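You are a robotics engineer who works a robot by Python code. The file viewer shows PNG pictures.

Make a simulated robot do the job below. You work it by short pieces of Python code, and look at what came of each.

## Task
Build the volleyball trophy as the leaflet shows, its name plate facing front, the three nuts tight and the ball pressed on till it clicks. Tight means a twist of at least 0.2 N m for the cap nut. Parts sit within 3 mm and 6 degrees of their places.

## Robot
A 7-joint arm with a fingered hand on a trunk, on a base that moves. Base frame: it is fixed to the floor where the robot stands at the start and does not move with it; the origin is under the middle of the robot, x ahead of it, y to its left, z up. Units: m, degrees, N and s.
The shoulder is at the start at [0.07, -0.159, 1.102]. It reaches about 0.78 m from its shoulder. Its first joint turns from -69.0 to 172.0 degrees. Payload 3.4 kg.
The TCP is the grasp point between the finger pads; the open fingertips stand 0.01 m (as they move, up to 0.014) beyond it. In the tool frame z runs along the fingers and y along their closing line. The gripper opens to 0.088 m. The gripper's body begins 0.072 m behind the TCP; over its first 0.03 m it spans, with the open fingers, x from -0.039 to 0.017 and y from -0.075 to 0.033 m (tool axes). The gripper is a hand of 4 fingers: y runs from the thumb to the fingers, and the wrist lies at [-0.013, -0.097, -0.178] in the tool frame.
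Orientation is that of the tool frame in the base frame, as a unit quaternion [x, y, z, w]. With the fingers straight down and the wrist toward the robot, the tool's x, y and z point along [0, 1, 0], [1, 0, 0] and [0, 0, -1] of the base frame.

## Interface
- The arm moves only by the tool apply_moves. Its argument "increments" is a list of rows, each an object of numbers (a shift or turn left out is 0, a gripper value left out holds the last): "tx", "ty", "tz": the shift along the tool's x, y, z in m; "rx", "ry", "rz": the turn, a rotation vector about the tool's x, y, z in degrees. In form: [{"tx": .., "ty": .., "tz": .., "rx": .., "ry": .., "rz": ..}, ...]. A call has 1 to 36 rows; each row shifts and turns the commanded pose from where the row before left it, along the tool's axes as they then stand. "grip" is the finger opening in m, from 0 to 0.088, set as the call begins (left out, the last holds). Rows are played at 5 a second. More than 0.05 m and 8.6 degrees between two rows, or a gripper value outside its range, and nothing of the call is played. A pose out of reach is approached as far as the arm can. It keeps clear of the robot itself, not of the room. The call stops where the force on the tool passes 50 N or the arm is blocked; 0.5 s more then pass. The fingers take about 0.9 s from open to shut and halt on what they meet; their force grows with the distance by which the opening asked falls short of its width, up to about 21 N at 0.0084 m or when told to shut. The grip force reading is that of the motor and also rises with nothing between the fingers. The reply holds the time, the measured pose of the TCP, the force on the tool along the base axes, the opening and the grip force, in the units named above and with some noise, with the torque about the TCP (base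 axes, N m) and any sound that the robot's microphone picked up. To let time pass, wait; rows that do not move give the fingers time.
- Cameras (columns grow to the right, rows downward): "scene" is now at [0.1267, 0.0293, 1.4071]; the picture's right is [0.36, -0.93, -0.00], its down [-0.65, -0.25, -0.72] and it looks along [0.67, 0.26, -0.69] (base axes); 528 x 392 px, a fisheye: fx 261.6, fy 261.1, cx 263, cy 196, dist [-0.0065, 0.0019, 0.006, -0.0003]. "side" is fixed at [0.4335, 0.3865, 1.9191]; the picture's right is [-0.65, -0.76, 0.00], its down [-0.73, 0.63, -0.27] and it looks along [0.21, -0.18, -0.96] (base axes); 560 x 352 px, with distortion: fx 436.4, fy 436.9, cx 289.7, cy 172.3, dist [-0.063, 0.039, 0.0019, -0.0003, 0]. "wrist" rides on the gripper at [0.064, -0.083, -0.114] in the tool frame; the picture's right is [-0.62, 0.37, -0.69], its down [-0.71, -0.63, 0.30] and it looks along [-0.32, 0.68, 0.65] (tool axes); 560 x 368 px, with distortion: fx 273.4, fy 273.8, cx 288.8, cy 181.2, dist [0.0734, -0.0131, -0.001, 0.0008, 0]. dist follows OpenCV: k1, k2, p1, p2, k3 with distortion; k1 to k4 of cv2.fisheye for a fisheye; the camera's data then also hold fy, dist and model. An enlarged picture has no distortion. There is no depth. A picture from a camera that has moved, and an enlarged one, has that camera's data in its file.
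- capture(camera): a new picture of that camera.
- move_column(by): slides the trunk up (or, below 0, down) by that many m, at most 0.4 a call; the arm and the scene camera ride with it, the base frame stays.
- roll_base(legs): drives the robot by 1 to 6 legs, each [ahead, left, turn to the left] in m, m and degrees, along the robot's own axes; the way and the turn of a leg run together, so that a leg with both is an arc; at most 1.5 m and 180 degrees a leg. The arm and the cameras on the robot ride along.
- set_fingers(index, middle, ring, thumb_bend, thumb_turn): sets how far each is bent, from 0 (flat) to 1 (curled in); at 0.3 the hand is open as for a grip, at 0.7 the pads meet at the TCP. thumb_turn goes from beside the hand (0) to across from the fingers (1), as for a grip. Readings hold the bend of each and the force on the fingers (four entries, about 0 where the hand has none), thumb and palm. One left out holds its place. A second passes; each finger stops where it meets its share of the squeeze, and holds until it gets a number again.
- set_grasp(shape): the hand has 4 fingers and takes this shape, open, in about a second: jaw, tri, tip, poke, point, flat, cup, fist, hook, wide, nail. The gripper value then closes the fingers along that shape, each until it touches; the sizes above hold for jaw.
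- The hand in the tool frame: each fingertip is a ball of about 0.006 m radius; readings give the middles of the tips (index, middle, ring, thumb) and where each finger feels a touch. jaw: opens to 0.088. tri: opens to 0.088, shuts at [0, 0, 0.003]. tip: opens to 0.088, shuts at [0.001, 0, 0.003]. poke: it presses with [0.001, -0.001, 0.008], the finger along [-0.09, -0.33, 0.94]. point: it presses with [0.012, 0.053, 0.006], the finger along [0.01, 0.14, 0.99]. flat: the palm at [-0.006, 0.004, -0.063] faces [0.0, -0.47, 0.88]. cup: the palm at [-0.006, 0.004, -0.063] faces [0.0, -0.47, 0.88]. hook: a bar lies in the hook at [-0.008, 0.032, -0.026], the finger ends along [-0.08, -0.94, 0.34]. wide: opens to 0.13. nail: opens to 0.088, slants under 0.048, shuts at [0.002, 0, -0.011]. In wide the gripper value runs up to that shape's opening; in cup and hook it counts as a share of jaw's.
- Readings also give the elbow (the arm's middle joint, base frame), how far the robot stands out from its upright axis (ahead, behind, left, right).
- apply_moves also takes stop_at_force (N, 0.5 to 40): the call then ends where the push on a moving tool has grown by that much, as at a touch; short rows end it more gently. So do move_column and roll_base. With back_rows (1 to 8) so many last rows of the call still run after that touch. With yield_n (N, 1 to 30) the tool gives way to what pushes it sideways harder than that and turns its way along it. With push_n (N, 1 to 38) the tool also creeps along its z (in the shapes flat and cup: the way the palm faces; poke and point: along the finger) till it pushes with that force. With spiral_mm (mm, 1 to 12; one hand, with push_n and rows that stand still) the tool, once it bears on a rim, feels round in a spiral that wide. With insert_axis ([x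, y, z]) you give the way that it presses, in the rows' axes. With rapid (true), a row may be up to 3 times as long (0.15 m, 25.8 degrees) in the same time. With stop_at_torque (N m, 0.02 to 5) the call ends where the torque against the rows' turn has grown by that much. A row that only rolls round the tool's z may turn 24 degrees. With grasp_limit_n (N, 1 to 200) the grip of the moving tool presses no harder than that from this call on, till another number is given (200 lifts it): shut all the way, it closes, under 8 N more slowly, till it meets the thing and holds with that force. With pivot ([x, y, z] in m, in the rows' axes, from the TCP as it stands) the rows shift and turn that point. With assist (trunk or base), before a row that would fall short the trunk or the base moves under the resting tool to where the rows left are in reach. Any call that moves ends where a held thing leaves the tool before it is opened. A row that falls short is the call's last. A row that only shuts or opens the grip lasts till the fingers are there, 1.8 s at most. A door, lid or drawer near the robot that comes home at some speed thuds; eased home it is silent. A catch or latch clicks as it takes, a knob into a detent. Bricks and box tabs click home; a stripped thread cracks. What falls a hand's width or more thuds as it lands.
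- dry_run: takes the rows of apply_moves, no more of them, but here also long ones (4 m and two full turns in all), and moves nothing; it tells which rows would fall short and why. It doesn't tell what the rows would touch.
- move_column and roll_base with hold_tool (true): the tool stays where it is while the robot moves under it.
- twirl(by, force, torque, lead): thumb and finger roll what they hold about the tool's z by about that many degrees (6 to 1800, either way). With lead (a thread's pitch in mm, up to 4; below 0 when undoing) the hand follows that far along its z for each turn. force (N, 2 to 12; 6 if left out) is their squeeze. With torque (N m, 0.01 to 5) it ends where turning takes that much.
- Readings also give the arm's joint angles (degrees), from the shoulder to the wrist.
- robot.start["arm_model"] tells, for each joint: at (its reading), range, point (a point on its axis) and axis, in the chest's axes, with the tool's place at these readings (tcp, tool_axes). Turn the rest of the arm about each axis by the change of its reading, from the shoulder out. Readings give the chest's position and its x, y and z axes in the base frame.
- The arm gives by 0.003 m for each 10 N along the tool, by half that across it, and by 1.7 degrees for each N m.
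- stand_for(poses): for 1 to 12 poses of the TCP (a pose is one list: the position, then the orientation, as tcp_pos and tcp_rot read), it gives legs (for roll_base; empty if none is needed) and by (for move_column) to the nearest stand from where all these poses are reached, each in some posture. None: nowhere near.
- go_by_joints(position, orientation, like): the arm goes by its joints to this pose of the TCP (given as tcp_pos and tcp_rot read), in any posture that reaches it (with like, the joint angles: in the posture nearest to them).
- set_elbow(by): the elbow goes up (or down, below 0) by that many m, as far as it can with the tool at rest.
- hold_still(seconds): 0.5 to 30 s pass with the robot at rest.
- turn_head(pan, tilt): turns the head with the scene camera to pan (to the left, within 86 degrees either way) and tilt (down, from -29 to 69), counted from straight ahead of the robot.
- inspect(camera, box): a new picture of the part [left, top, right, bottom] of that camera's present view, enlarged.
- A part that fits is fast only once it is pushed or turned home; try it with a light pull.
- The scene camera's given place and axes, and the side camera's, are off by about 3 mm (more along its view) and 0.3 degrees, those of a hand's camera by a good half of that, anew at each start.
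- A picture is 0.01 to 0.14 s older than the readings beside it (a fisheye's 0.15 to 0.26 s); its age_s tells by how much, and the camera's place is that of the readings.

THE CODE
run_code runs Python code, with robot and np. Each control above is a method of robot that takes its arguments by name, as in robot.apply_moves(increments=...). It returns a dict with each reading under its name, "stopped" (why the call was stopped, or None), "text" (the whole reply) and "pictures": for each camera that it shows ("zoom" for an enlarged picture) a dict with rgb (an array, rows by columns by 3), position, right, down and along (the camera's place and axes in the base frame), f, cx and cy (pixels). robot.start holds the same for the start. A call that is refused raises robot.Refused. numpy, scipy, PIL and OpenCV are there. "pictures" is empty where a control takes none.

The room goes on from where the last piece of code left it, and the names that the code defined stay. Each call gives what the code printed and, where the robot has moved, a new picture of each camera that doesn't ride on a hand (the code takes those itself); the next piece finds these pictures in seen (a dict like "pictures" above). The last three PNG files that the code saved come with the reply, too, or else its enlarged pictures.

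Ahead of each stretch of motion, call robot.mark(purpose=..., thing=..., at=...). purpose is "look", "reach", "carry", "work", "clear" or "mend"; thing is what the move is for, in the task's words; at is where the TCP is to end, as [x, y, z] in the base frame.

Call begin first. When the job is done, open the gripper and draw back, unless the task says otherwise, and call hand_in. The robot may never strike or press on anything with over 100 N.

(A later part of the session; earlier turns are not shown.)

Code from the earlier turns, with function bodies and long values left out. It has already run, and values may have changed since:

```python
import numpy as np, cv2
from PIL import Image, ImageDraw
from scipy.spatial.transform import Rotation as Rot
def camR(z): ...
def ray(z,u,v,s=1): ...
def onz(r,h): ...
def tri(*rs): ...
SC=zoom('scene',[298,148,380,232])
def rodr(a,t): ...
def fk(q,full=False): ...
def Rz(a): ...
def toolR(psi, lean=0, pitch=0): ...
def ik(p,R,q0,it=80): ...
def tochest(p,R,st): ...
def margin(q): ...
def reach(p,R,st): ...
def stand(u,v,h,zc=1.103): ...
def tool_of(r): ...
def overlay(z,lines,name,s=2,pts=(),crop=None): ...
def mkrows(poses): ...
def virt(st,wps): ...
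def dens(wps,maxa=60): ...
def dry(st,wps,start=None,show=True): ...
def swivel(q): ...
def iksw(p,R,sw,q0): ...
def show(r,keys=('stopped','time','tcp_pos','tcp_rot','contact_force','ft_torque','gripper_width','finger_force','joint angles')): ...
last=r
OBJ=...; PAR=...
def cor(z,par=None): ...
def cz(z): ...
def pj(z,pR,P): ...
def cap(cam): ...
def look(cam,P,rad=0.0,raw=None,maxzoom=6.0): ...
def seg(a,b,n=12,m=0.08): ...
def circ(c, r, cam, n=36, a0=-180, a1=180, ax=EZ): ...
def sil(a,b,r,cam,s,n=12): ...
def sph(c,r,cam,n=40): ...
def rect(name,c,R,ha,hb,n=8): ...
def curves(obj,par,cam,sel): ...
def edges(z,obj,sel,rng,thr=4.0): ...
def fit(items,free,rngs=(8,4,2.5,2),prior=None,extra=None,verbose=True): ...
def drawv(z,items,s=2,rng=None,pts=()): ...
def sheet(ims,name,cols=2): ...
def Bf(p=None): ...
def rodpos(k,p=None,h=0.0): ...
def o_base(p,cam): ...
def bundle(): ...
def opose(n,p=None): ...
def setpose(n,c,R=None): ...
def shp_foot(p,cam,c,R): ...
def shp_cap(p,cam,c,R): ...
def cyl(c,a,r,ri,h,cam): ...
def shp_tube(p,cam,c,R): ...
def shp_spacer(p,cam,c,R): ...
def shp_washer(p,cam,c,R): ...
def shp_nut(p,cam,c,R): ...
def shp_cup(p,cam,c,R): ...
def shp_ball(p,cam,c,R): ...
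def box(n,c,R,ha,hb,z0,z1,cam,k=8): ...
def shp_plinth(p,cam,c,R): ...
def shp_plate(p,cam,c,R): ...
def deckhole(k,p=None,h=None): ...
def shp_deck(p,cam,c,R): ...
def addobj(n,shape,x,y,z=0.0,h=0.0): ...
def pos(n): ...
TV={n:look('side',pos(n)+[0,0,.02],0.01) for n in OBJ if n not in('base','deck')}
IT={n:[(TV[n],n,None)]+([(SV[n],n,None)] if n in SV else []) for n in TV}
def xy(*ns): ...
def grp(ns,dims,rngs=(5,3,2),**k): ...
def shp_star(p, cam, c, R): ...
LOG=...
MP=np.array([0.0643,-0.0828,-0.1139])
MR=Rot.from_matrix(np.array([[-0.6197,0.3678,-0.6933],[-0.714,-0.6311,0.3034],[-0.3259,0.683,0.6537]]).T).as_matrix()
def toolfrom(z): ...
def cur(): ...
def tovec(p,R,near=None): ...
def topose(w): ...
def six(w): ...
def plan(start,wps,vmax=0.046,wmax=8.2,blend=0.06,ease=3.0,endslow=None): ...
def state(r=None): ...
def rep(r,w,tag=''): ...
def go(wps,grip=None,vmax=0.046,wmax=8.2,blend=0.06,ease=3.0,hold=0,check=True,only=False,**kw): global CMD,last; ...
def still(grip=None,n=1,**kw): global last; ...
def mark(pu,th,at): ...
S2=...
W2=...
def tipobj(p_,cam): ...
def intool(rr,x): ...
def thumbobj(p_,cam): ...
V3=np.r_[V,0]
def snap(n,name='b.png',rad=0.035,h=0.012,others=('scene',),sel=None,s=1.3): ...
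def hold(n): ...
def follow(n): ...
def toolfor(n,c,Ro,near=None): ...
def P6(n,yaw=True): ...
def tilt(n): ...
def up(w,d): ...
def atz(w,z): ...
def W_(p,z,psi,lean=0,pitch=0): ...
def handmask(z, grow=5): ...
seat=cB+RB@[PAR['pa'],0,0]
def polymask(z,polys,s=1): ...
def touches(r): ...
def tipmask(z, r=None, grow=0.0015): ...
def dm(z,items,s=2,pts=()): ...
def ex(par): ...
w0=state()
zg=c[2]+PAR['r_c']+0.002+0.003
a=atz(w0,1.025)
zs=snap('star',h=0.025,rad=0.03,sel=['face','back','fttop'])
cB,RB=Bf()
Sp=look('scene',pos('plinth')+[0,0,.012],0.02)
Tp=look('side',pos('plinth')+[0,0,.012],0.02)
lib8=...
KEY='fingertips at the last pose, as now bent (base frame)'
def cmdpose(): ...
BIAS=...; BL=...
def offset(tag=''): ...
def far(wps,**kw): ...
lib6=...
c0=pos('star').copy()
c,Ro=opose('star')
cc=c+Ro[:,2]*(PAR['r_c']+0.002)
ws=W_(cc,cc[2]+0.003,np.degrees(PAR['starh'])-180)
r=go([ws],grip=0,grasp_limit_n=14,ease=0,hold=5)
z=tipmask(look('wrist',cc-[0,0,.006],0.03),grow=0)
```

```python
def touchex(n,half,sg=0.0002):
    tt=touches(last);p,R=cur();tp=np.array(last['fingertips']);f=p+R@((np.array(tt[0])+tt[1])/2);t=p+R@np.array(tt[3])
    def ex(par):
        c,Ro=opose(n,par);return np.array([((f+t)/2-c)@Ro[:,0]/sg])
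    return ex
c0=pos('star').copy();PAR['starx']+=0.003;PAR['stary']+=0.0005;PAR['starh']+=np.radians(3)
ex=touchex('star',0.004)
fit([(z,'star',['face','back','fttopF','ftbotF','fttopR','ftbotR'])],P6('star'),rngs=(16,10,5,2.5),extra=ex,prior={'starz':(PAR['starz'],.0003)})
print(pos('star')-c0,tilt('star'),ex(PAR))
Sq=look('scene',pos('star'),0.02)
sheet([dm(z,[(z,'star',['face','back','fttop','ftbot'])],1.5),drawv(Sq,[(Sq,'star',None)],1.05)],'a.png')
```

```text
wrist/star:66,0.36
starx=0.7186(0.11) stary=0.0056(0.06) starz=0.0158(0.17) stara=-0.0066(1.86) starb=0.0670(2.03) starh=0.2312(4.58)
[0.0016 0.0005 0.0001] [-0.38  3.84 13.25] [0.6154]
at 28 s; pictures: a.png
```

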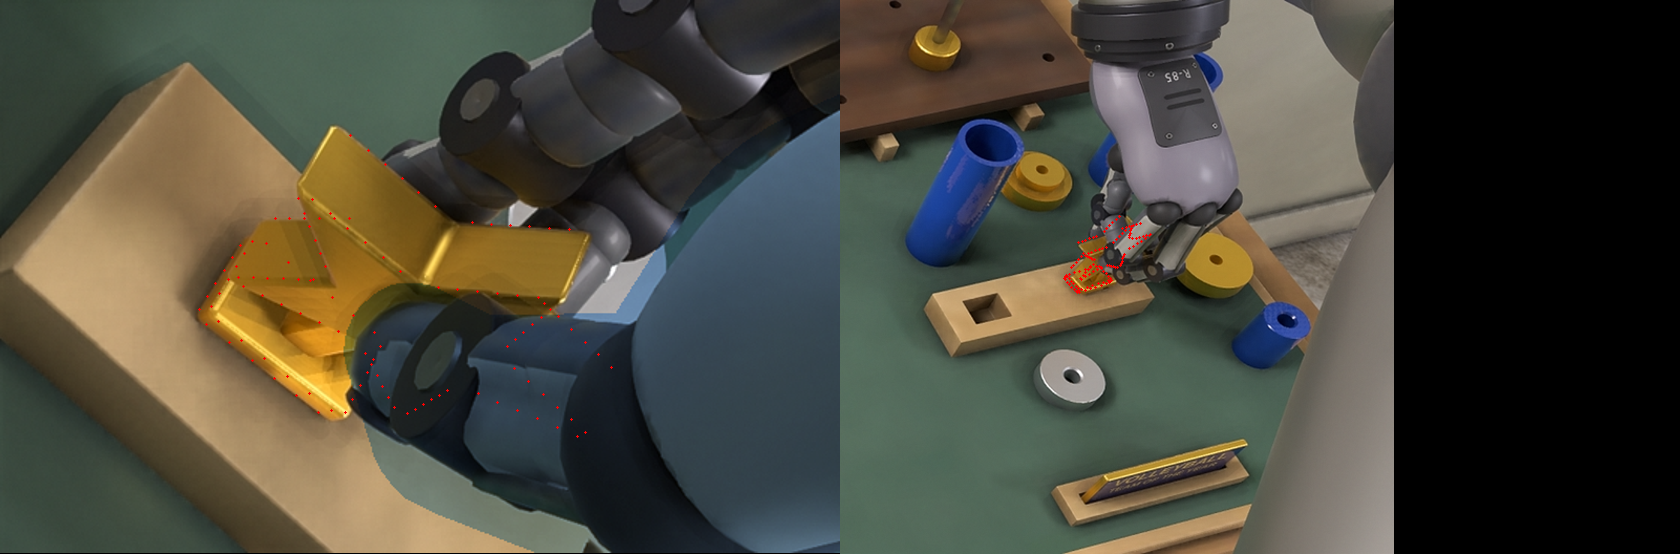

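```python
hold('star');w1=toolfor('star',c0,Rz(8.7));cp,Rp=opose('plinth');seatS=np.r_[cp[:2],PAR['bz']+PAR['p_h']];RS=Rz(22.0)
wt=toolfor('star',seatS,RS);print(w1,wt)
mark('carry','star',wt)
b=atz(w1,1.0);b[:3]+=0.06*V3
r=far([up(w1,0.003),up(w1,0.03),b,atz(wt,1.045),up(wt,0.022)],blend=[0.002,0.015,0.06,0.04],hold=1,ease=4)
follow('star');c1=pos('star').copy();z=tipmask(look('wrist',pos('star')+[0,0,.012],0.035),grow=0);ex=touchex('star',0.004)
sel=['face','back','fttopF','ftbotF','fttopR','ftbotR']
fit([(z,'star',sel)],P6('star'),rngs=(8,5,2.5),extra=ex,prior={'starz':(PAR['starz'],.0004)})
print(pos('star')-c1,tilt('star'),ex(PAR),RB.T@(pos('star')-seatS))
Sq=look('scene',pos('star'),0.02)
sheet([dm(z,[(z,'star',sel),(z,'plinth',None)],1.5),drawv(Sq,[(Sq,'star',['ft']),(Sq,'plinth',None)],1.05)],'a.png')
```

```text
[   0.7137    0.0041    0.8609 -175.5475    0.6801    3.9097] [   0.7233    0.4624    0.9009 -162.2475    0.6801    3.9097]
20 rows t=32.5 at [0.7221 0.4636 0.9197] [-162.3     0.55    3.83] F [-0.3, 0.6, 0.1] T [0.01, -0.02, -0.05] w 0.0024 gf 14.2 q [114, 4, 44, 61, 151, 98, 28] ['touch: [[0.0064, 0.0007, 0.0037], [-0.0085, 0.0023, 0.0031], -, [0.0003, -0.0075, 0.0022]]', "joints allow a turn about the tool's z of: [150.0, -360.0]"]
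   err mm [-1.2  1.2 -3.2] deg [-0.05 -0.13 -0.08]
   actual-commanded  [-0.74  0.23 -2.49 -0.05 -0.14 -0.1 ]
wrist/star:60,0.39
starx=0.7258(0.11) stary=0.4672(0.07) starz=0.0745(0.19) stara=0.0502(1.93) starb=-0.0473(2.45) starh=0.3895(3.51)
[ 0.0009  0.0019 -0.    ] [ 2.87 -2.71 22.31] [1.4047] [0.0008 0.0031 0.0188]
at 32 s; pictures: scene, side, a.png
```

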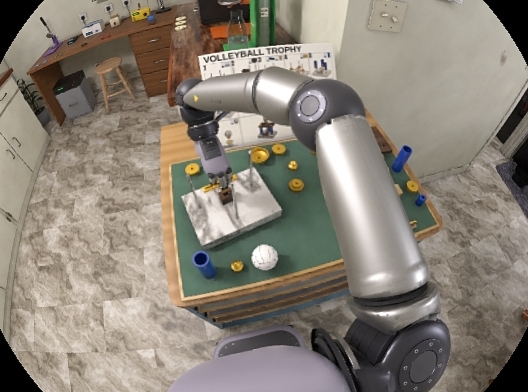

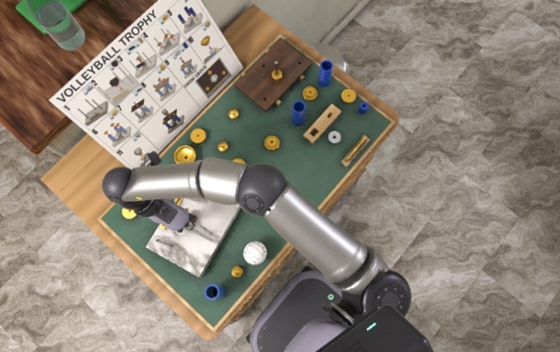

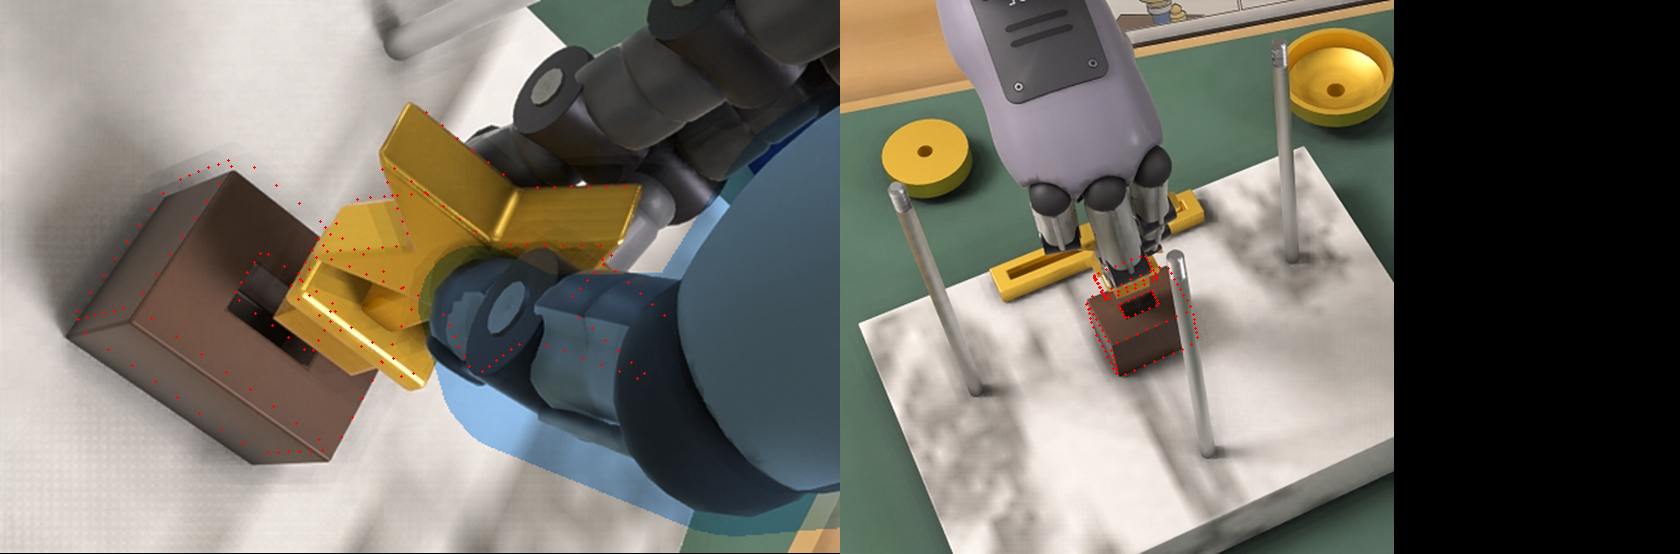

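```python
lib9=r'''
def cor(z,par=None):
    par=par or PAR;c=z['kind'];R=z.get('_R')
    if R is None: R=z['_R']=camR(z)
    d=np.array([par[c+str(k)] for k in range(6)]);p=np.array(z['position'])+R@d[:3];R=R@Rot.from_rotvec(d[3:]).as_matrix()
    k=z.get('dk')
    if k:
        e=np.array([par[k+str(i)] for i in range(6)]);Q=Rot.from_rotvec(e[3:]).as_matrix();o=z['piv'];p=o+Q@(p-o)+e[:3];R=Q@R
    return p,R
if 'NDK' not in globals(): NDK=[0];TRUE=None
def newdk(zs,sp=0.001,sr=0.002):
    NDK[0]+=1;k='e%d_'%NDK[0]
    for i in range(6): PAR[k+str(i)]=0.0
    for z in zs: z['dk']=k;z['piv']=toolfrom(z)[0] if z['kind']=='wrist' else np.array([.72,.4,.85])
    return {k+str(i):(0.0,sp if i<3 else sr) for i in range(6)}
def usedk(z):
    global TRUE
    TRUE=(tuple(z['position']),z['dk'],z['piv'])
def cur():
    z=cap('wrist');p,R=toolfrom(z)
    if TRUE is not None and TRUE[0]==tuple(z['position']):
        e=np.array([PAR[TRUE[1]+str(i)] for i in range(6)]);Q=Rot.from_rotvec(e[3:]).as_matrix();p=TRUE[2]+Q@(p-TRUE[2])+e[:3];R=Q@R
    return p,R
def rawstate(): return tovec(*toolfrom(cap('wrist')))
def compare():
    c=cmdpose();s=np.array([1e3,1e3,1e3,1,1,1]);t=state()
    print('   true-cmd',np.round((t-c)*s,2),' camdata-true',np.round((rawstate()-t)*s,2),' reading-true',np.round((tovec(*tool_of(last))-t)*s,2));return t-c
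'''
open('lib9.py','w').write(lib9);exec(lib9)
hold('star')
rawW=cap('wrist');cB,RB=Bf()
za=look('wrist',[cB+RB@[a*.07,b*.1,0] for a in (1,-1) for b in (0,-1)],0.01,rawW);zb=look('wrist',cB+RB@[PAR['sa'],-0.025,0.008],0.03,rawW)
pr=newdk([z,za,zb])
its=[(za,'base',['topF','topR','rodR']),(zb,'base',['topF','holdF','holdB','slotF','slotB','slotR']),(z,'plinth',['topF','topR','botF','botR','vFR','vBR','vFL','slotF','slotR'])]
fit(its[:2],list(pr),rngs=(12,6,3),prior=pr);fit(its,list(pr),rngs=(5,2.5),prior=pr)
usedk(z);compare();follow('star')
print(tilt('star'),RB.T@(pos('star')-seatS))
sheet([drawv(v,its+[(z,'star',sel)],1.2) for v in (z,za)],'a.png')
```

```text
wrist/base:45,0.20 wrist/base:42,0.35
e1_0=-0.0014(0.16) e1_1=-0.0011(0.10) e1_2=0.0012(0.30) e1_3=0.0013(1.29) e1_4=0.0010(2.43) e1_5=-0.0018(0.86)
wrist/base:45,0.21 wrist/base:42,0.47 wrist/plinth:58,0.32
e1_0=-0.0011(0.14) e1_1=-0.0009(0.08) e1_2=0.0007(0.12) e1_3=-0.0017(1.25) e1_4=0.0073(2.15) e1_5=-0.0012(0.66)
   true-cmd [-1.8  -0.67 -1.75 -0.12 -0.18 -0.53]  camdata-true [ 1.06  0.89 -0.73  0.07  0.03  0.43]  reading-true [-0.61  0.38  1.56 -0.12 -0.09  0.46]
[ 2.77 -2.29 22.24] [-0.0008  0.0027  0.0195]
at 32 s; pictures: scene, side, a.png
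```

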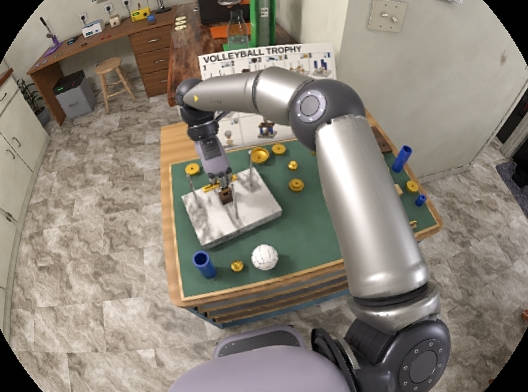

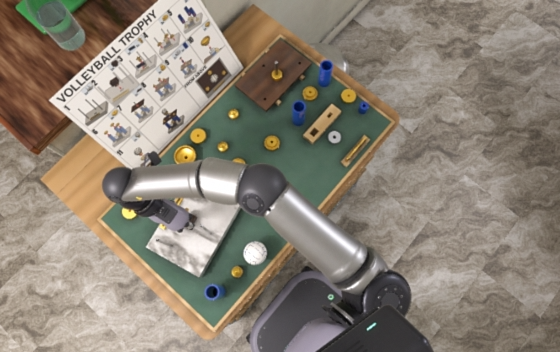

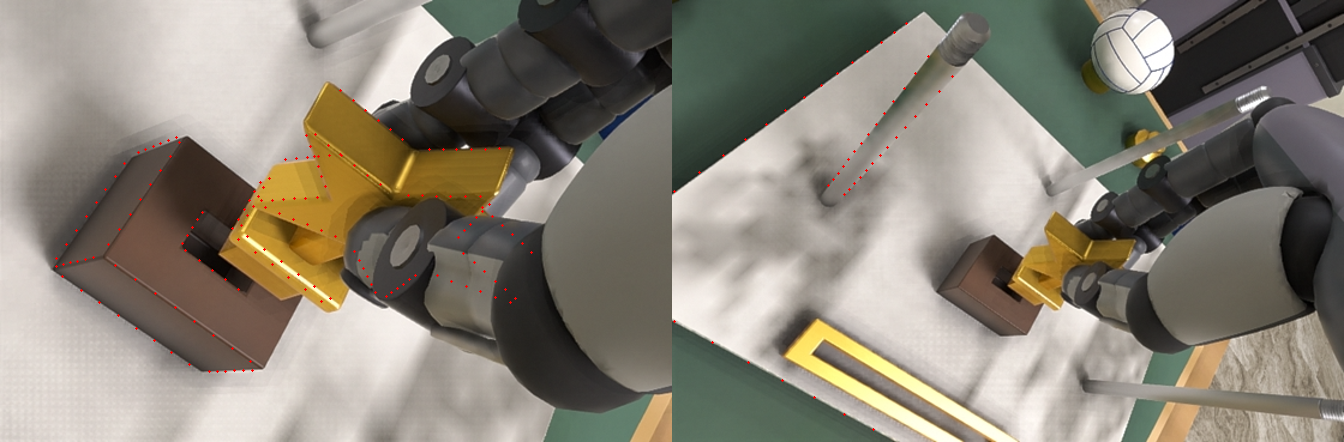

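```python
Cp,CR=topose(LOG[0][0][0])
for path,txt,w in LOG:
    a,A=topose(path[0]);b,B=topose(path[-1]);Cp=Cp+CR@A.T@(b-a);CR=CR@A.T@B
    acc=tovec(Cp,CR,w[3]);tp=np.array(eval(txt.split('tcp_pos: ')[1].split('\n')[0]))
    print('cam-acc',np.round((w-acc)*[1e3,1e3,1e3,1,1,1],2),' reading-acc',np.round((tp-Cp)*1e3,1))
print('cmd-acc',np.round((cmdpose()-acc)*[1e3,1e3,1e3,1,1,1],2));print('true-acc',np.round((state()-acc)*[1e3,1e3,1e3,1,1,1],2))
for w,d in BL: print(np.round(w-d,4))
print([np.round(LOG[i][0][-1],4) for i in (4,5,6,7)])
```

```text
cam-acc [-1.43 -0.97 -0.08 -0.08 -0.06  0.17]  reading-acc [-1.8 -1.1  0.7]
cam-acc [ 0.5  -2.61  0.24 -0.07 -0.03 -0.17]  reading-acc [-0.9 -1.2 -0.2]
cam-acc [ 1.25 -2.34  0.96 -0.13 -0.19 -0.13]  reading-acc [ 1.4 -1.   0.1]
cam-acc [ 0.68 -2.36  0.09  0.06 -0.25  0.03]  reading-acc [ 1.  -0.8  0.2]
cam-acc [ 0.49 -1.19  1.74  0.24  0.24  0.22]  reading-acc [ 0.  -1.   2.2]
cam-acc [ 0.24 -1.93 -0.36  0.07 -0.13 -0.05]  reading-acc [-0.2 -1.2 -1.1]
cam-acc [ 1.02 -2.42 -1.13  0.25  0.32  0.01]  reading-acc [-1.8 -2.5 -0.4]
cam-acc [-0.75 -0.65 -2.44 -0.09 -0.16 -0.04]  reading-acc [-2.4 -1.2 -0.1]
cmd-acc [-0.02 -0.88  0.05 -0.04 -0.02  0.06]
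true-acc [-1.81 -1.54 -1.71 -0.16 -0.19 -0.47]
[   0.7138    0.0048    0.8589 -171.5687   -0.2148   -0.2292]
[   0.716     0.0062    0.8626 -171.3013    0.0955    0.0764]
[   0.7228    0.4634    0.9222 -162.2464    0.6941    3.9372]
[array([   0.7262,    0.4624,    0.8588, -157.8962,    1.5924,    6.5129]), array([   0.7165,    0.0043,    0.8619, -171.3256,    0.    ,    0.    ]), array([   0.7168,    0.0051,    0.8619, -171.1901,    0.    ,    0.    ]), array([   0.7233,    0.4624,    0.9229, -162.2475,    0.6801,    3.9097])]
at 32 s; pictures: scene, side
```

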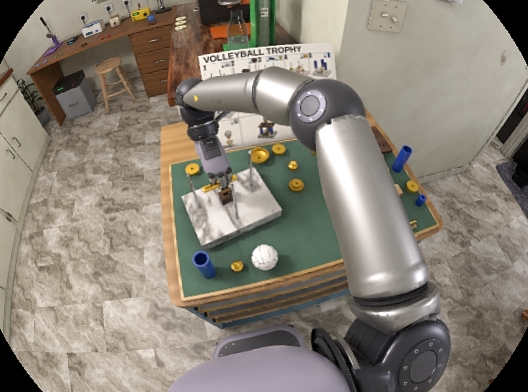

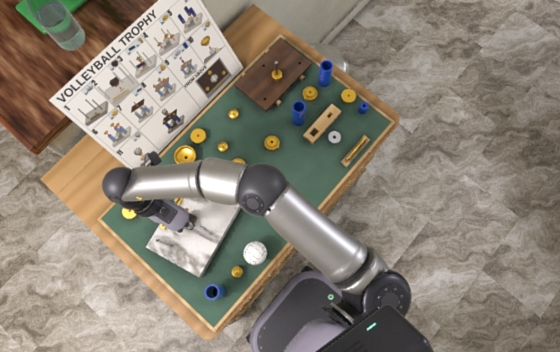

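```python
wt=toolfor('star',seatS,RS);print(wt)
r=go([up(wt,0.013)],vmax=0.006,ease=1,hold=1)
def cmdcap(zs,w=None):
    # use the commanded pose as the hand camera's nominal place
    w=cmdpose() if w is None else w;p,R=topose(w)
    for z in zs:
        if 'pos0' not in z: z['pos0']=z['position']
        z['position']=p+R@MP;Rc=R@MR;z['right'],z['down'],z['along']=Rc.T;z.pop('_R',None)
    return w
def locate(mk,rngs=(12,6,3),sp=0.0015,sr=0.002):
    global TRUE,TW
    its=mk();zs=[];[zs.append(i[0]) for i in its if not any(i[0] is q for q in zs)]
    return its,zs
follow('star');z=tipmask(look('wrist',pos('star')+[0,0,.008],0.035),grow=0)
rawW=cap('wrist')
za=look('wrist',[cB+RB@[a*.07,b*.1,0] for a in (1,-1) for b in (0,-1)],0.01,rawW);zb=look('wrist',cB+RB@[PAR['sa'],-0.025,0.008],0.03,rawW)
pr=newdk([z,za,zb])
its=[(za,'base',['topF','topR','rodR']),(zb,'base',['topF','holdF','holdB','slotF','slotB','slotR']),(z,'plinth',['topF','topR','botF','botR','vFR','vBR','vFL'])]
fit(its[:2],list(pr),rngs=(12,6,3),prior=pr,verbose=False);fit(its,list(pr),rngs=(5,2.5),prior=pr)
usedk(z);compare();follow('star');c1=pos('star').copy();ex=touchex('star',0.004)
fit([(z,'star',sel)],P6('star'),rngs=(5,2.5),extra=ex,prior={'starz':(PAR['starz'],.0003)})
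print(pos('star')-c1,tilt('star'),ex(PAR),RB.T@(pos('star')-seatS))
drawv(z,its+[(z,'star',sel)],1.8).save('a.png')
```

```text
[   0.7241    0.4621    0.9012 -162.5404    2.4629    0.3783]
4 rows t=33.5 at [0.7262 0.4634 0.9161] [-162.22    2.62    0.62] F [-0.7, -0.2, -0.2] T [0.01, -0.01, -0.01] w 0.0024 gf 13.8 q [110, 0, 43, 53, 151, 103, 27] ['touch: [[0.0069, 0.0009, 0.004], [-0.0078, 0.0015, 0.0027], -, [0.0006, -0.0075, 0.0021]]', "joints allow a turn about the tool's z of: [150.0, -210.0]"]
   err mm [2.2 1.3 1.9] deg [0.33 0.16 0.24]
wrist/base:49,0.29 wrist/base:41,0.40 wrist/plinth:50,0.62
e2_0=-0.0004(0.06) e2_1=-0.0013(0.05) e2_2=-0.0008(0.15) e2_3=0.0021(0.88) e2_4=-0.0001(0.97) e2_5=-0.0003(0.61)
   true-cmd [-0.06 -0.76 -0.9   0.19 -0.15 -0.23]  camdata-true [ 0.43  1.35  0.82  0.02  0.12 -0.04]  reading-true [ 0.49  1.95  0.13  0.07 -0.11 -0.05]
wrist/star:58,0.37
starx=0.7282(0.09) stary=0.4640(0.06) starz=0.0698(0.14) stara=0.0027(2.08) starb=-0.0043(2.39) starh=0.3878(3.64)
[ 0.  0. -0.] [ 0.15 -0.25 22.22] [1.8202] [ 0.0018 -0.0007  0.0141]
at 34 s; pictures: scene, side, a.png
```

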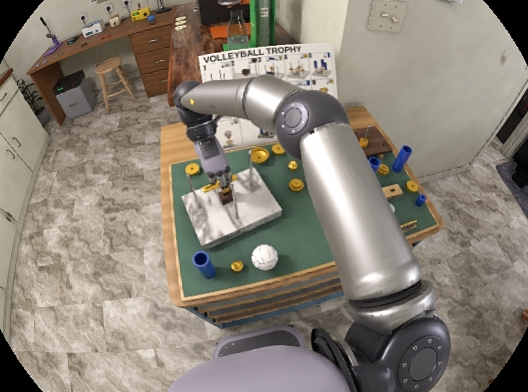

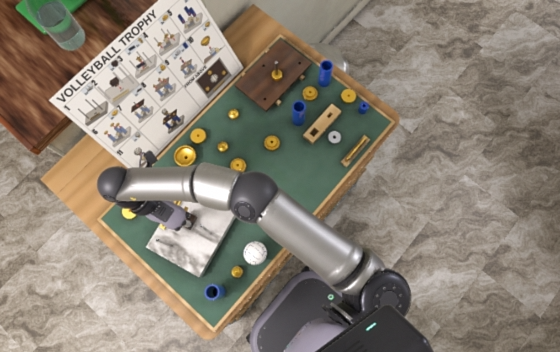

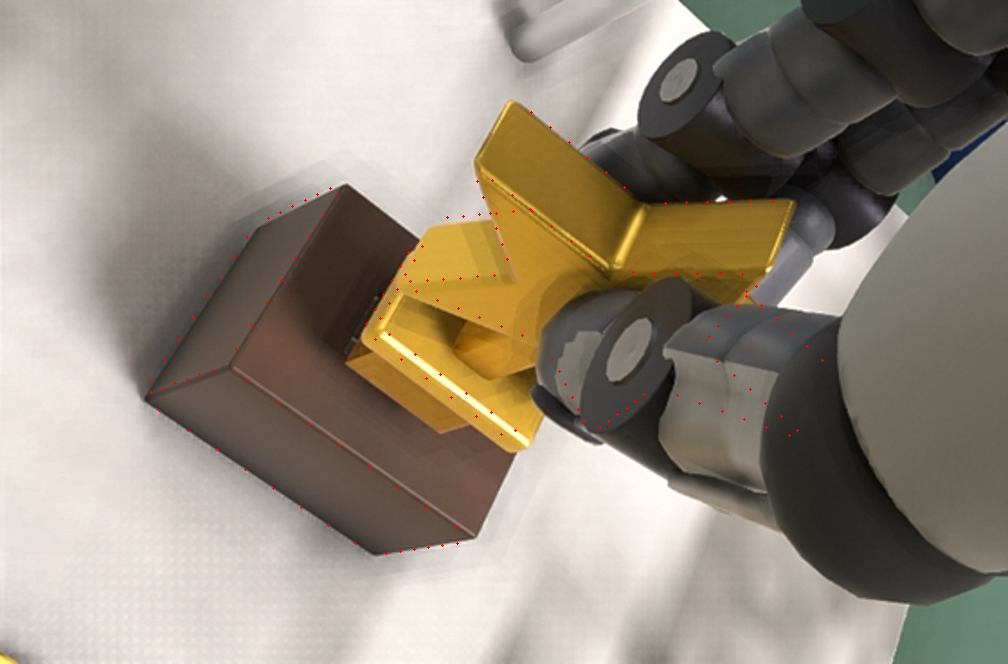

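```python
hold('star')
def meas_star():
    global z
    follow('star');z=tipmask(look('wrist',pos('star')+[0,0,.008],0.035),grow=0);rawW=cap('wrist')
    za=look('wrist',[cB+RB@[a*.07,b*.1,0] for a in (1,-1) for b in (0,-1)],0.01,rawW);zb=look('wrist',cB+RB@[PAR['sa'],-0.025,0.008],0.03,rawW)
    pr=newdk([z,za,zb])
    its=[(za,'base',['topF','topR','rodR']),(zb,'base',['topF','holdF','holdB','slotF','slotB','slotR']),(z,'plinth',['topF','topR','botF','botR','vFR','vBR','vFL'])]
    fit(its[:2],list(pr),rngs=(12,6,3),prior=pr,verbose=False);fit(its,list(pr),rngs=(5,2.5),prior=pr,verbose=False)
    usedk(z);compare();follow('star');print(tilt('star'),RB.T@(pos('star')-seatS),z['age_s'])
print(last['chest position'],last['chest axes'][2],last['trunk travel left (down, up)'],last['joint angles'])
for i in range(2):
    last=robot.hold_still(seconds=0.5);print(last['time'],last['chest position'],last['chest axes'][2],last['trunk travel left (down, up)'],last['joint angles']);meas_star()
```

```text
[0.2374, 0.4154, 1.1014] [0.0011, -0.0004, 1.0] [-0.725, 0.115] [109.8, 0.3, 43.0, 53.3, 150.6, 103.3, 26.7]
34.0 [0.2373, 0.4153, 1.1014] [0.0011, -0.0004, 1.0] [-0.725, 0.115] [109.8, 0.4, 43.0, 53.4, 150.6, 103.2, 26.8]
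   true-cmd [-0.11 -0.76 -0.77  0.16 -0.12 -0.2 ]  camdata-true [ 0.48  1.25  0.81  0.04  0.11 -0.03]  reading-true [ 0.44  1.84  0.1   0.1  -0.14 -0.09]
[ 0.14 -0.29 22.19] [ 0.0018 -0.0007  0.0142] 0.045
34.5 [0.2373, 0.4153, 1.1014] [0.0011, -0.0004, 1.0] [-0.725, 0.115] [109.9, 0.4, 43.0, 53.4, 150.6, 103.2, 26.8]
   true-cmd [-0.04 -0.82 -0.72  0.16 -0.12 -0.19]  camdata-true [ 0.44  1.23  0.94  0.03  0.11 -0.03]  reading-true [ 0.47  1.81  0.16 -0.07 -0.14 -0.09]
[ 0.14 -0.3  22.19] [ 0.0018 -0.0008  0.0143] 0.024
at 35 s; pictures: scene, side, 397_zoom.png, 399_zoom.png, 400_zoom.png
```

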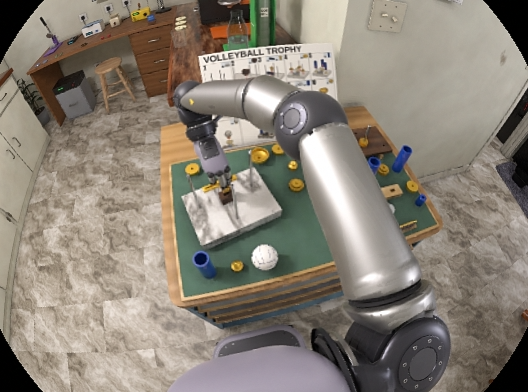

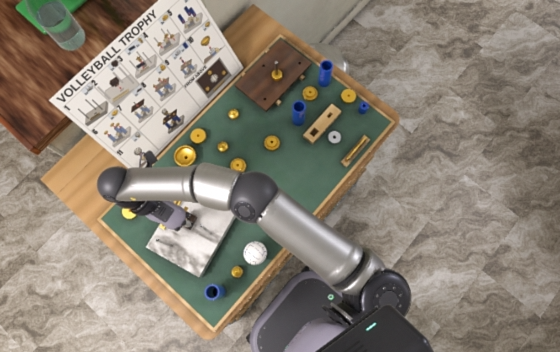

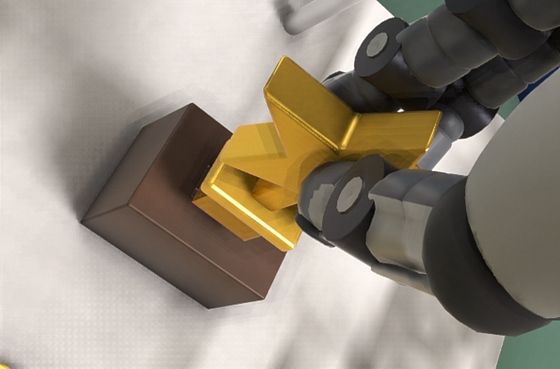

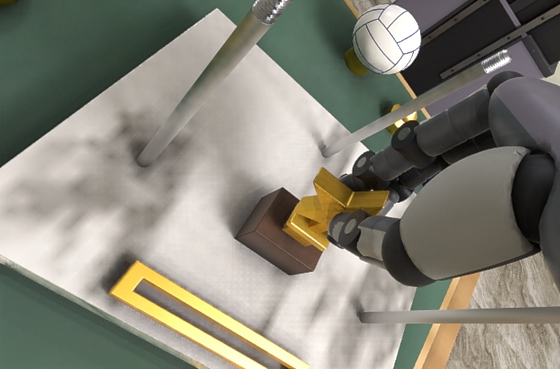

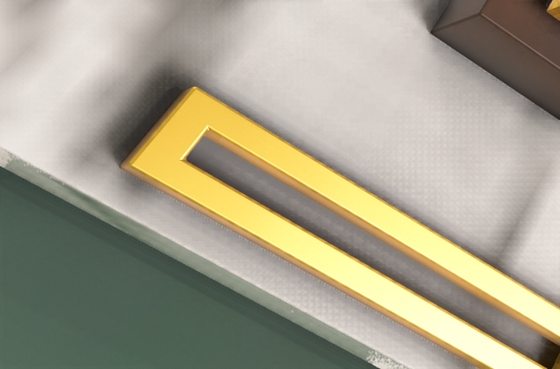

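```python
wt=toolfor('star',seatS,RS);w0=state();wt[3:]=w0[3:];wt[:3]=w0[:3]+(seatS-pos('star'))
r=go([up(wt,0.012)],vmax=0.006,ease=0,hold=1,check=False);meas_star()
drawv(z,[(z,'star',sel),(z,'plinth',None)],1.5).save('a.png')
```

```text
2 rows t=35.1 at [0.7256 0.4627 0.9131] [-162.25    2.67    0.77] F [-0.2, -0.6, -0.3] T [0.0, 0.02, 0.03] w 0.0024 gf 14.2 q [110, 1, 43, 54, 151, 103, 27] ['touch: [[0.006, 0.0016, 0.0033], [-0.0084, 0.0027, 0.0037], -, [0.0004, -0.0069, 0.0017]]', "joints allow a turn about the tool's z of: [150.0, -210.0]"]
   err mm [ 1.7  0.6 -0. ] deg [0.02 0.13 0.07]
   true-cmd [ 0.23 -0.85 -0.05  0.13 -0.11 -0.09]  camdata-true [ 1.42  0.69 -0.7   0.05  0.13 -0.03]  reading-true [ 0.64  1.73  1.17 -0.12  0.04 -0.06]
[ 0.17 -0.4  22.16] [ 0.0003 -0.0002  0.0127] 0.056
at 35 s; pictures: scene, side, a.png
```

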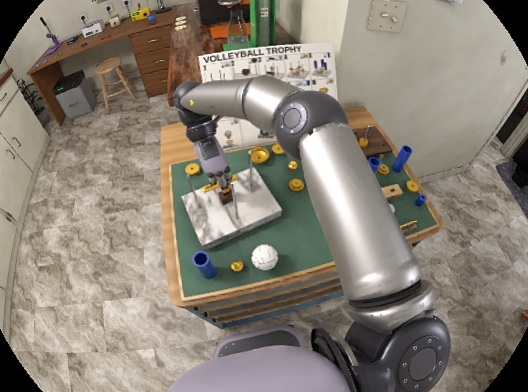

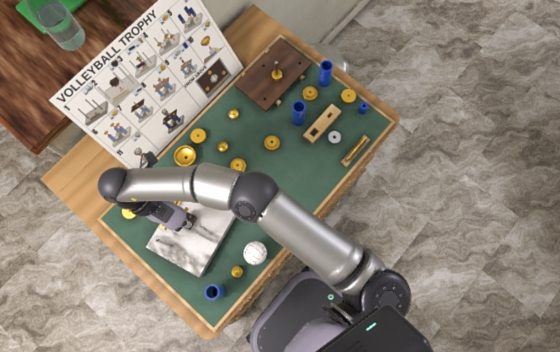

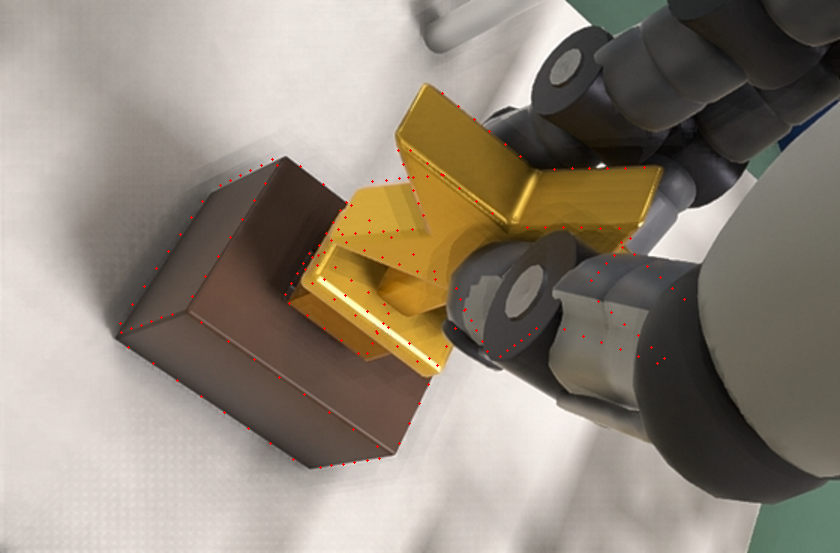

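```python
w0=state();wt=w0.copy();wt[:3]+=seatS-pos('star')
r=go([up(wt,0.0105),up(wt,-0.0015)],vmax=0.004,ease=0,blend=0.001,stop_at_force=4,check=False);print(r['stopped']);meas_star()
c1=pos('star').copy();ex=touchex('star',0.004)
fit([(z,'star',sel)],P6('star'),rngs=(7,4,2.5),extra=ex,prior={'starz':(PAR['starz'],.0005)})
print(pos('star')-c1,tilt('star'),RB.T@(pos('star')-seatS))
drawv(z,[(z,'star',sel),(z,'plinth',None)],1.5).save('a.png')
```

```text
4 rows t=36.2 at [0.7243 0.4643 0.9125] [-162.31    2.59    0.76] F [0.4, -0.1, 0.2] T [0.04, 0.01, 0.0] w 0.0025 gf 14.1 q [110, 0, 43, 54, 150, 102, 27] ['touch: [[0.0075, 0.0012, 0.0041], [-0.0086, 0.0024, 0.0023], -, [-0.0001, -0.0073, 0.0017]]', "joints allow a turn about the tool's z of: [150.0, -210.0]", "stopped in row 3: the force on the tool changed by as much as was asked; the commanded pose now lies on the row's line, as far along as the tool got"]
   err mm [ 0.6  2.2 12.9] deg [-0.01  0.06 -0.05]
stopped in row 3: the force on the tool changed by as much as was asked; the commanded pose now lies on the row's line, as far along as the tool got
   true-cmd [ 0.11  0.33 -0.29  0.15 -0.1  -0.14]  camdata-true [ 0.86  0.93  1.36 -0.04  0.05 -0.  ]  reading-true [ 0.62  1.24 -0.16 -0.06  0.1  -0.1 ]
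[ 0.14 -0.35 22.18] [0.0002 0.0013 0.01  ] 0.043
wrist/star:58,0.32
starx=0.7260(0.15) stary=0.4650(0.08) starz=0.0656(0.24) stara=-0.0022(2.03) starb=-0.0222(2.66) starh=0.3851(4.11)
[ 0.     -0.0003 -0.0001] [-0.13 -1.27 22.06] [0.0001 0.001  0.0099]
at 36 s; pictures: scene, side, a.png
```

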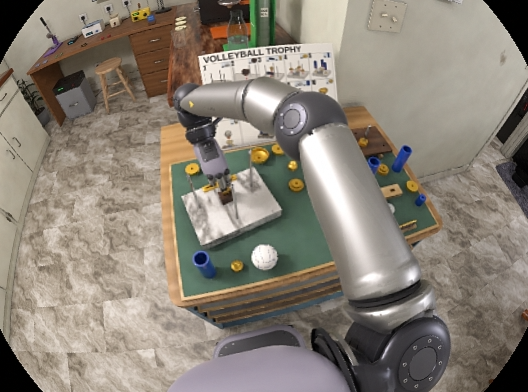

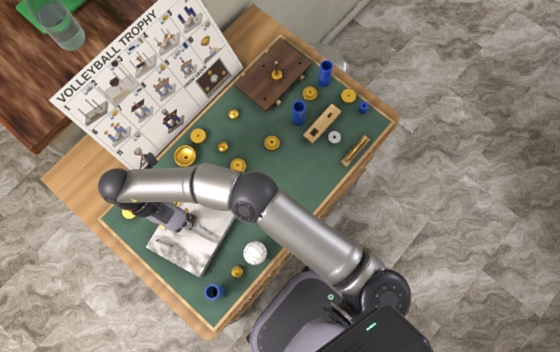

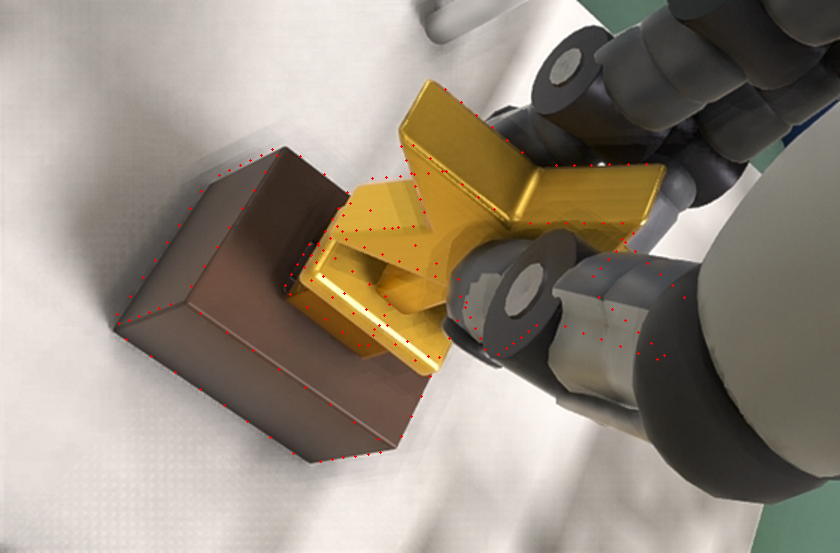

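```python
hold('star');w0=state();wt=w0.copy();wt[:3]+=seatS-pos('star');wt[:3]+=RB@[-0.0002,-0.0003,0]
r=go([up(wt,0.0102),up(wt,-0.0015)],vmax=0.002,ease=0,blend=0.0003,stop_at_force=4,check=False);print(r['stopped']);meas_star()
c1=pos('star').copy();ex=touchex('star',0.004)
fit([(z,'star',sel)],P6('star'),rngs=(7,4,2.5),extra=ex,prior={'starz':(PAR['starz'],.0005)})
print(pos('star')-c1,tilt('star'),RB.T@(pos('star')-seatS))
drawv(z,[(z,'star',sel),(z,'plinth',None)],1.5).save('a.png')
```

```text
7 rows t=37.5 at [0.7245 0.4614 0.912 ] [-162.3     2.55    0.68] F [-1.0, 0.9, 1.8] T [0.03, 0.01, 0.02] w 0.0025 gf 14.2 q [110, 1, 43, 54, 150, 102, 27] ['touch: [[0.0066, 0.0016, 0.0044], [-0.0078, 0.0021, 0.0033], -, [-0.0003, -0.0073, 0.0013]]', "joints allow a turn about the tool's z of: [150.0, -210.0]", "stopped in row 4: the force on the tool changed by as much as was asked; the commanded pose now lies on the row's line, as far along as the tool got"]
   err mm [ 0.8 -0.6 12.2] deg [-0.03 -0.   -0.07]
stopped in row 4: the force on the tool changed by as much as was asked; the commanded pose now lies on the row's line, as far along as the tool got
   true-cmd [ 0.17 -0.14  0.34  0.13 -0.14 -0.21]  camdata-true [ 0.73 -0.15  0.47 -0.    0.03 -0.01]  reading-true [-0.23  1.42  0.49  0.13 -0.19  0.01]
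[-0.11 -1.2  22.04] [-0.0004 -0.0008  0.0103] 0.034
wrist/star:59,0.41
starx=0.7262(0.13) stary=0.4645(0.07) starz=0.0659(0.23) stara=0.0318(2.05) starb=-0.0233(3.12) starh=0.3832(4.36)
[-0.      0.0013 -0.    ] [ 1.82 -1.34 21.95] [0.0001 0.0004 0.0103]
at 38 s; pictures: scene, side, a.png
```

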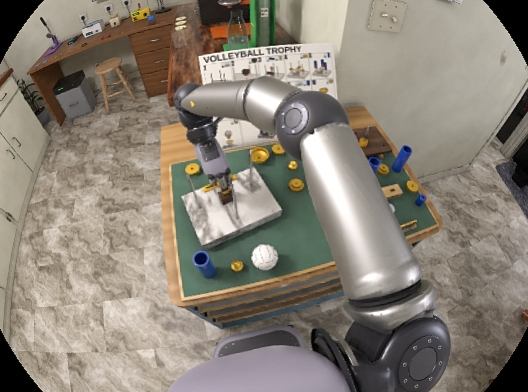

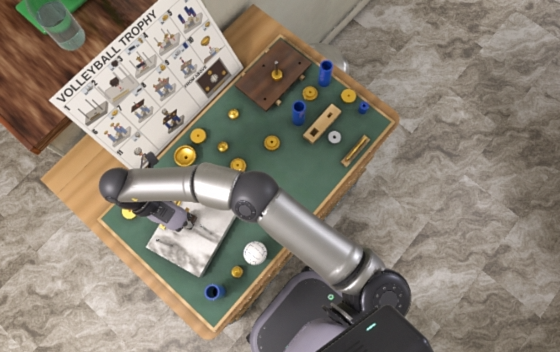

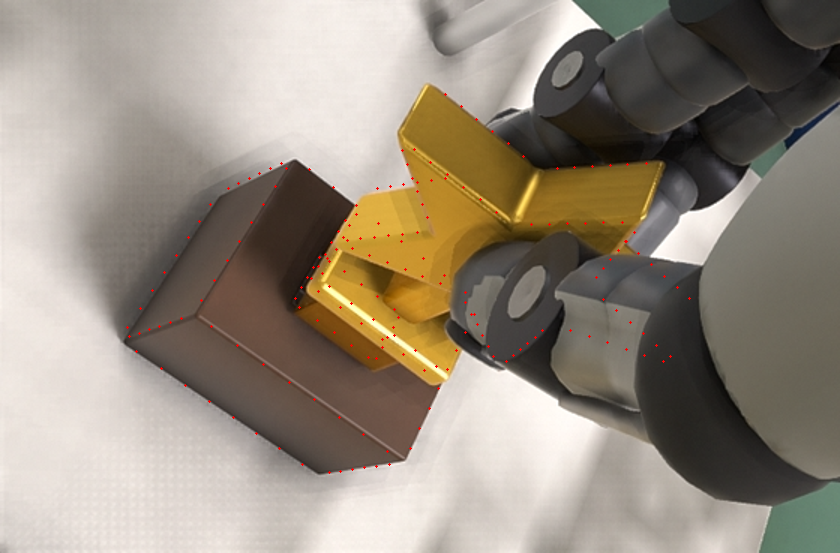

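```python
PAR.update(r_pa=.0035,r_pb=.007,r_pl=.010)
def o_peg(p,cam):
    c,R=opose('star',p);return box('',c,R,p['r_pa'],p['r_pb'],-p['r_pl'],-0.003,cam,8)
OBJ['peg']=o_peg
z6=look('wrist',seatS+[0,0,.002],0.01);z6['dk']=z['dk'];z6['piv']=z['piv']
s6=look('scene',seatS,0.005)
im=drawv(s6,[(s6,'peg',None),(s6,'plinth',['slot'])],5);u=pj(s6,cor(s6),seatS[None])[0]*5
sheet([drawv(z6,[(z6,'peg',None),(z6,'plinth',['slot','top'])],2),im.crop((int(u[0]-300),int(u[1]-350),int(u[0]+300),int(u[1]+350)))],'a.png')
```

```text
at 38 s; pictures: none, as the robot has not moved
```

View /workdir/runs/start0/a.png

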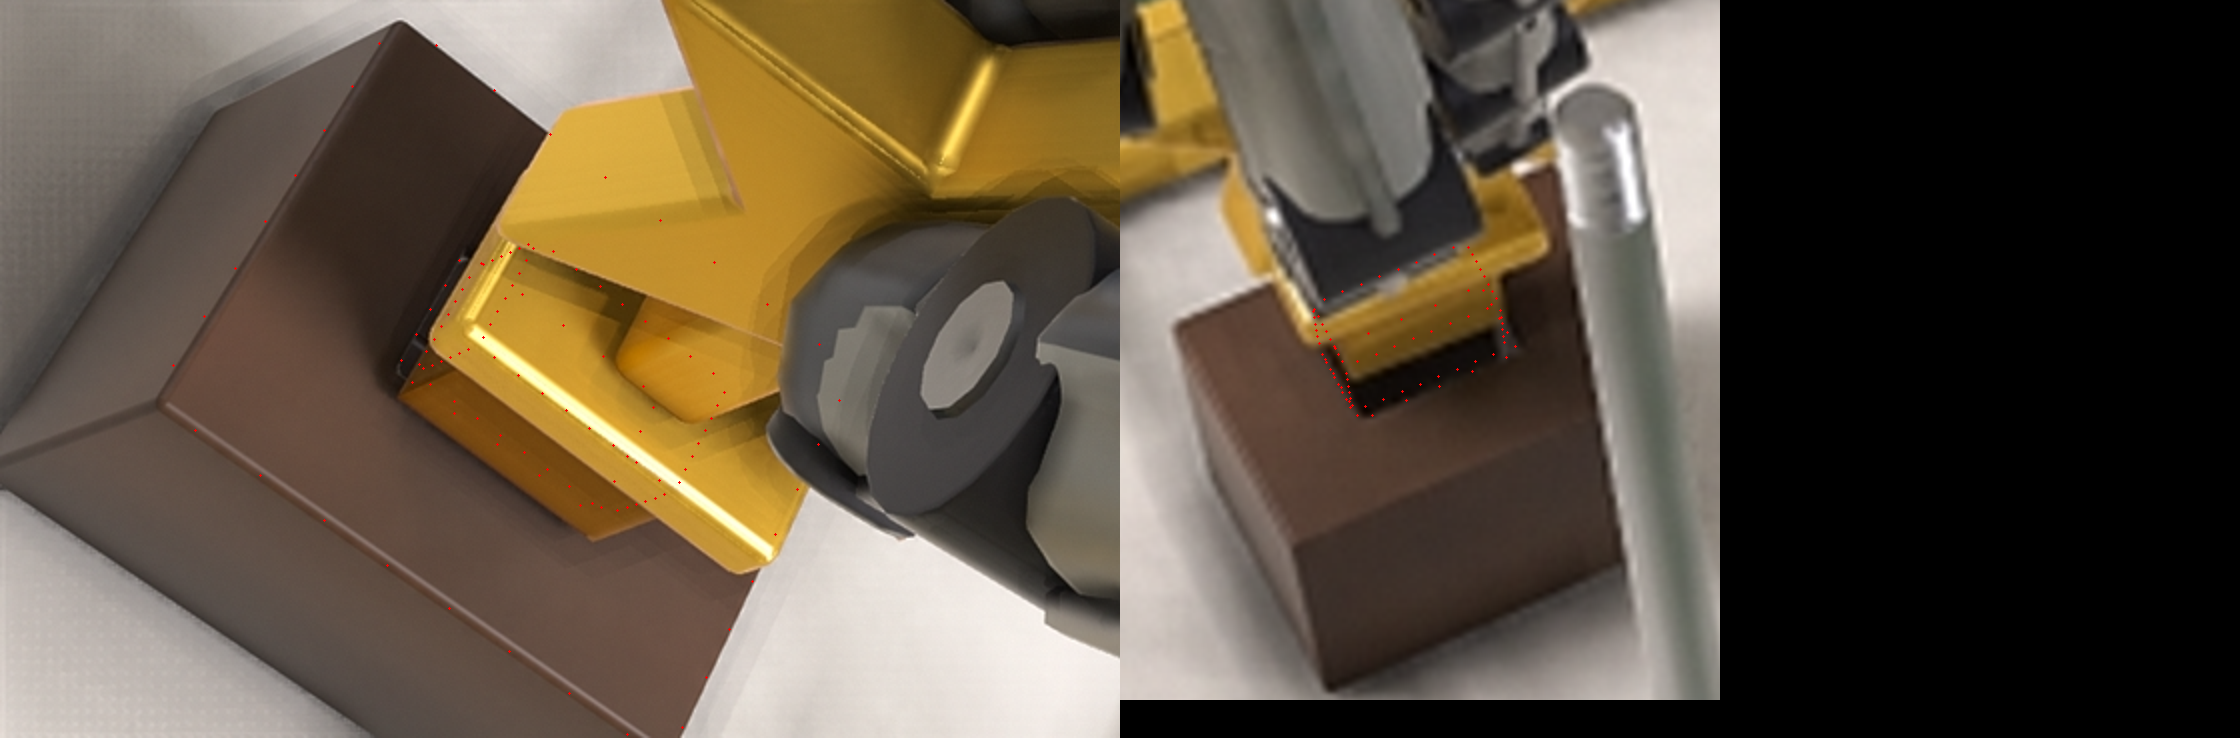

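```python
zt=seatS[2]
f=lambda zz,u_,v_,s_: np.round(RS.T@(onz(ray(cz(zz),u_,v_,s_),zt)-seatS)*1e3,2)
print('wrist peg FR',f(z6,399,397,2),'FL',f(z6,593,541,2),'slot FR',f(z6,399,378,2),'BR',f(z6,464,257,2),'top FR',f(z6,161,403,2),'BR',f(z6,401,20,2))
ox,oy=int(u[0]-300),int(u[1]-350)
print('scene peg BL',f(s6,229+ox,379+oy,5),'BR',f(s6,380+ox,322+oy,5),'slot BL',f(s6,244+ox,417+oy,5),'BR',f(s6,397+ox,353+oy,5),'top BL',f(s6,177+ox,545+oy,5),'FL',f(s6,53+ox,325+oy,5))
```

```text
wrist peg FR [ 5.41 -6.33  0.  ] FL [5.44 7.84 0.  ] slot FR [ 4.56 -6.89  0.  ] BR [-3.27 -7.23  0.  ] top FR [ 13.16 -17.34   0.  ] BR [-12.29 -17.71   0.  ]
scene peg BL [0.4  6.59 0.  ] BR [-0.26 -7.07  0.  ] slot BL [-3.77  7.01  0.  ] BR [-3.87 -7.04  0.  ] top BL [-12.99  17.04   0.  ] FL [12.58 17.6   0.  ]
at 38 s; pictures: none, as the robot has not moved
```

```python
c,Ro=opose('star');g=c+Ro[:,2]*0.031;e=seatS+RS@[0.0027,0.0001,0.0002];ax=(g-e)/np.linalg.norm(g-e)
x=Ro[:,0]-ax*(Ro[:,0]@ax);x/=np.linalg.norm(x);Rn=np.c_[x,np.cross(ax,x),ax];setpose('star',g-ax*0.031,Rn);print(tilt('star'),np.linalg.norm(g-e))
hold('star');wt=toolfor('star',seatS,RS);w0=state();print(w0,wt)
mark('carry','star',wt)
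r=go([up(w0,0.003),up(wt,0.0135),up(wt,0.012)],vmax=0.003,wmax=2,ease=0,blend=0.001,hold=1);meas_star()
def pegview():
    global z6,s6,ox,oy
    z6=look('wrist',seatS+[0,0,.002],0.01);z6['dk']=z['dk'];z6['piv']=z['piv'];s6=look('scene',seatS,0.005)
    im=drawv(s6,[(s6,'peg',None),(s6,'plinth',['slot'])],5);u=pj(s6,cor(s6),seatS[None])[0]*5;ox,oy=int(u[0]-200),int(u[1]-250)
    o=Image.new('RGB',(1000,450));o.paste(drawv(z6,[(z6,'peg',None),(z6,'plinth',['slot','top'])],2).crop((250,150,850,600)),(0,0));o.paste(im.crop((ox,oy,ox+400,oy+450)),(600,0));o.save('peg.png')
pegview()
```

```text
[ 2.29 -4.56 21.93] 0.041198557271383114
[   0.7237    0.4616    0.9115 -162.296     2.5121    0.692 ] [   0.7247    0.4622    0.9015 -162.2503    3.3085   -4.3536]
5 rows t=38.8 at [0.7242 0.4619 0.9146] [-162.36    3.47   -4.28] F [-0.2, -0.1, 1.0] T [0.0, -0.02, 0.03] w 0.0024 gf 13.8 q [106, -3, 43, 45, 151, 110, 25] ['touch: [[0.0065, 0.0006, 0.0043], [-0.0081, 0.003, 0.0022], -, [-0.0003, -0.0074, 0.0023]]', "joints allow a turn about the tool's z of: [150.0, -220.0]"]
   err mm [-0.5 -0.3  1.1] deg [-0.11  0.17  0.08]
   true-cmd [-0.38 -1.46 -0.11  0.07 -0.04 -0.08]  camdata-true [ 0.06  1.1   1.61 -0.04  0.09 -0.03]  reading-true [-0.94  1.59  0.3  -0.05 -0.04 -0.13]
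[-0.04 -0.13 21.93] [-0.001  -0.0011  0.0115] 0.051
at 39 s; pictures: scene, side, peg.png
```

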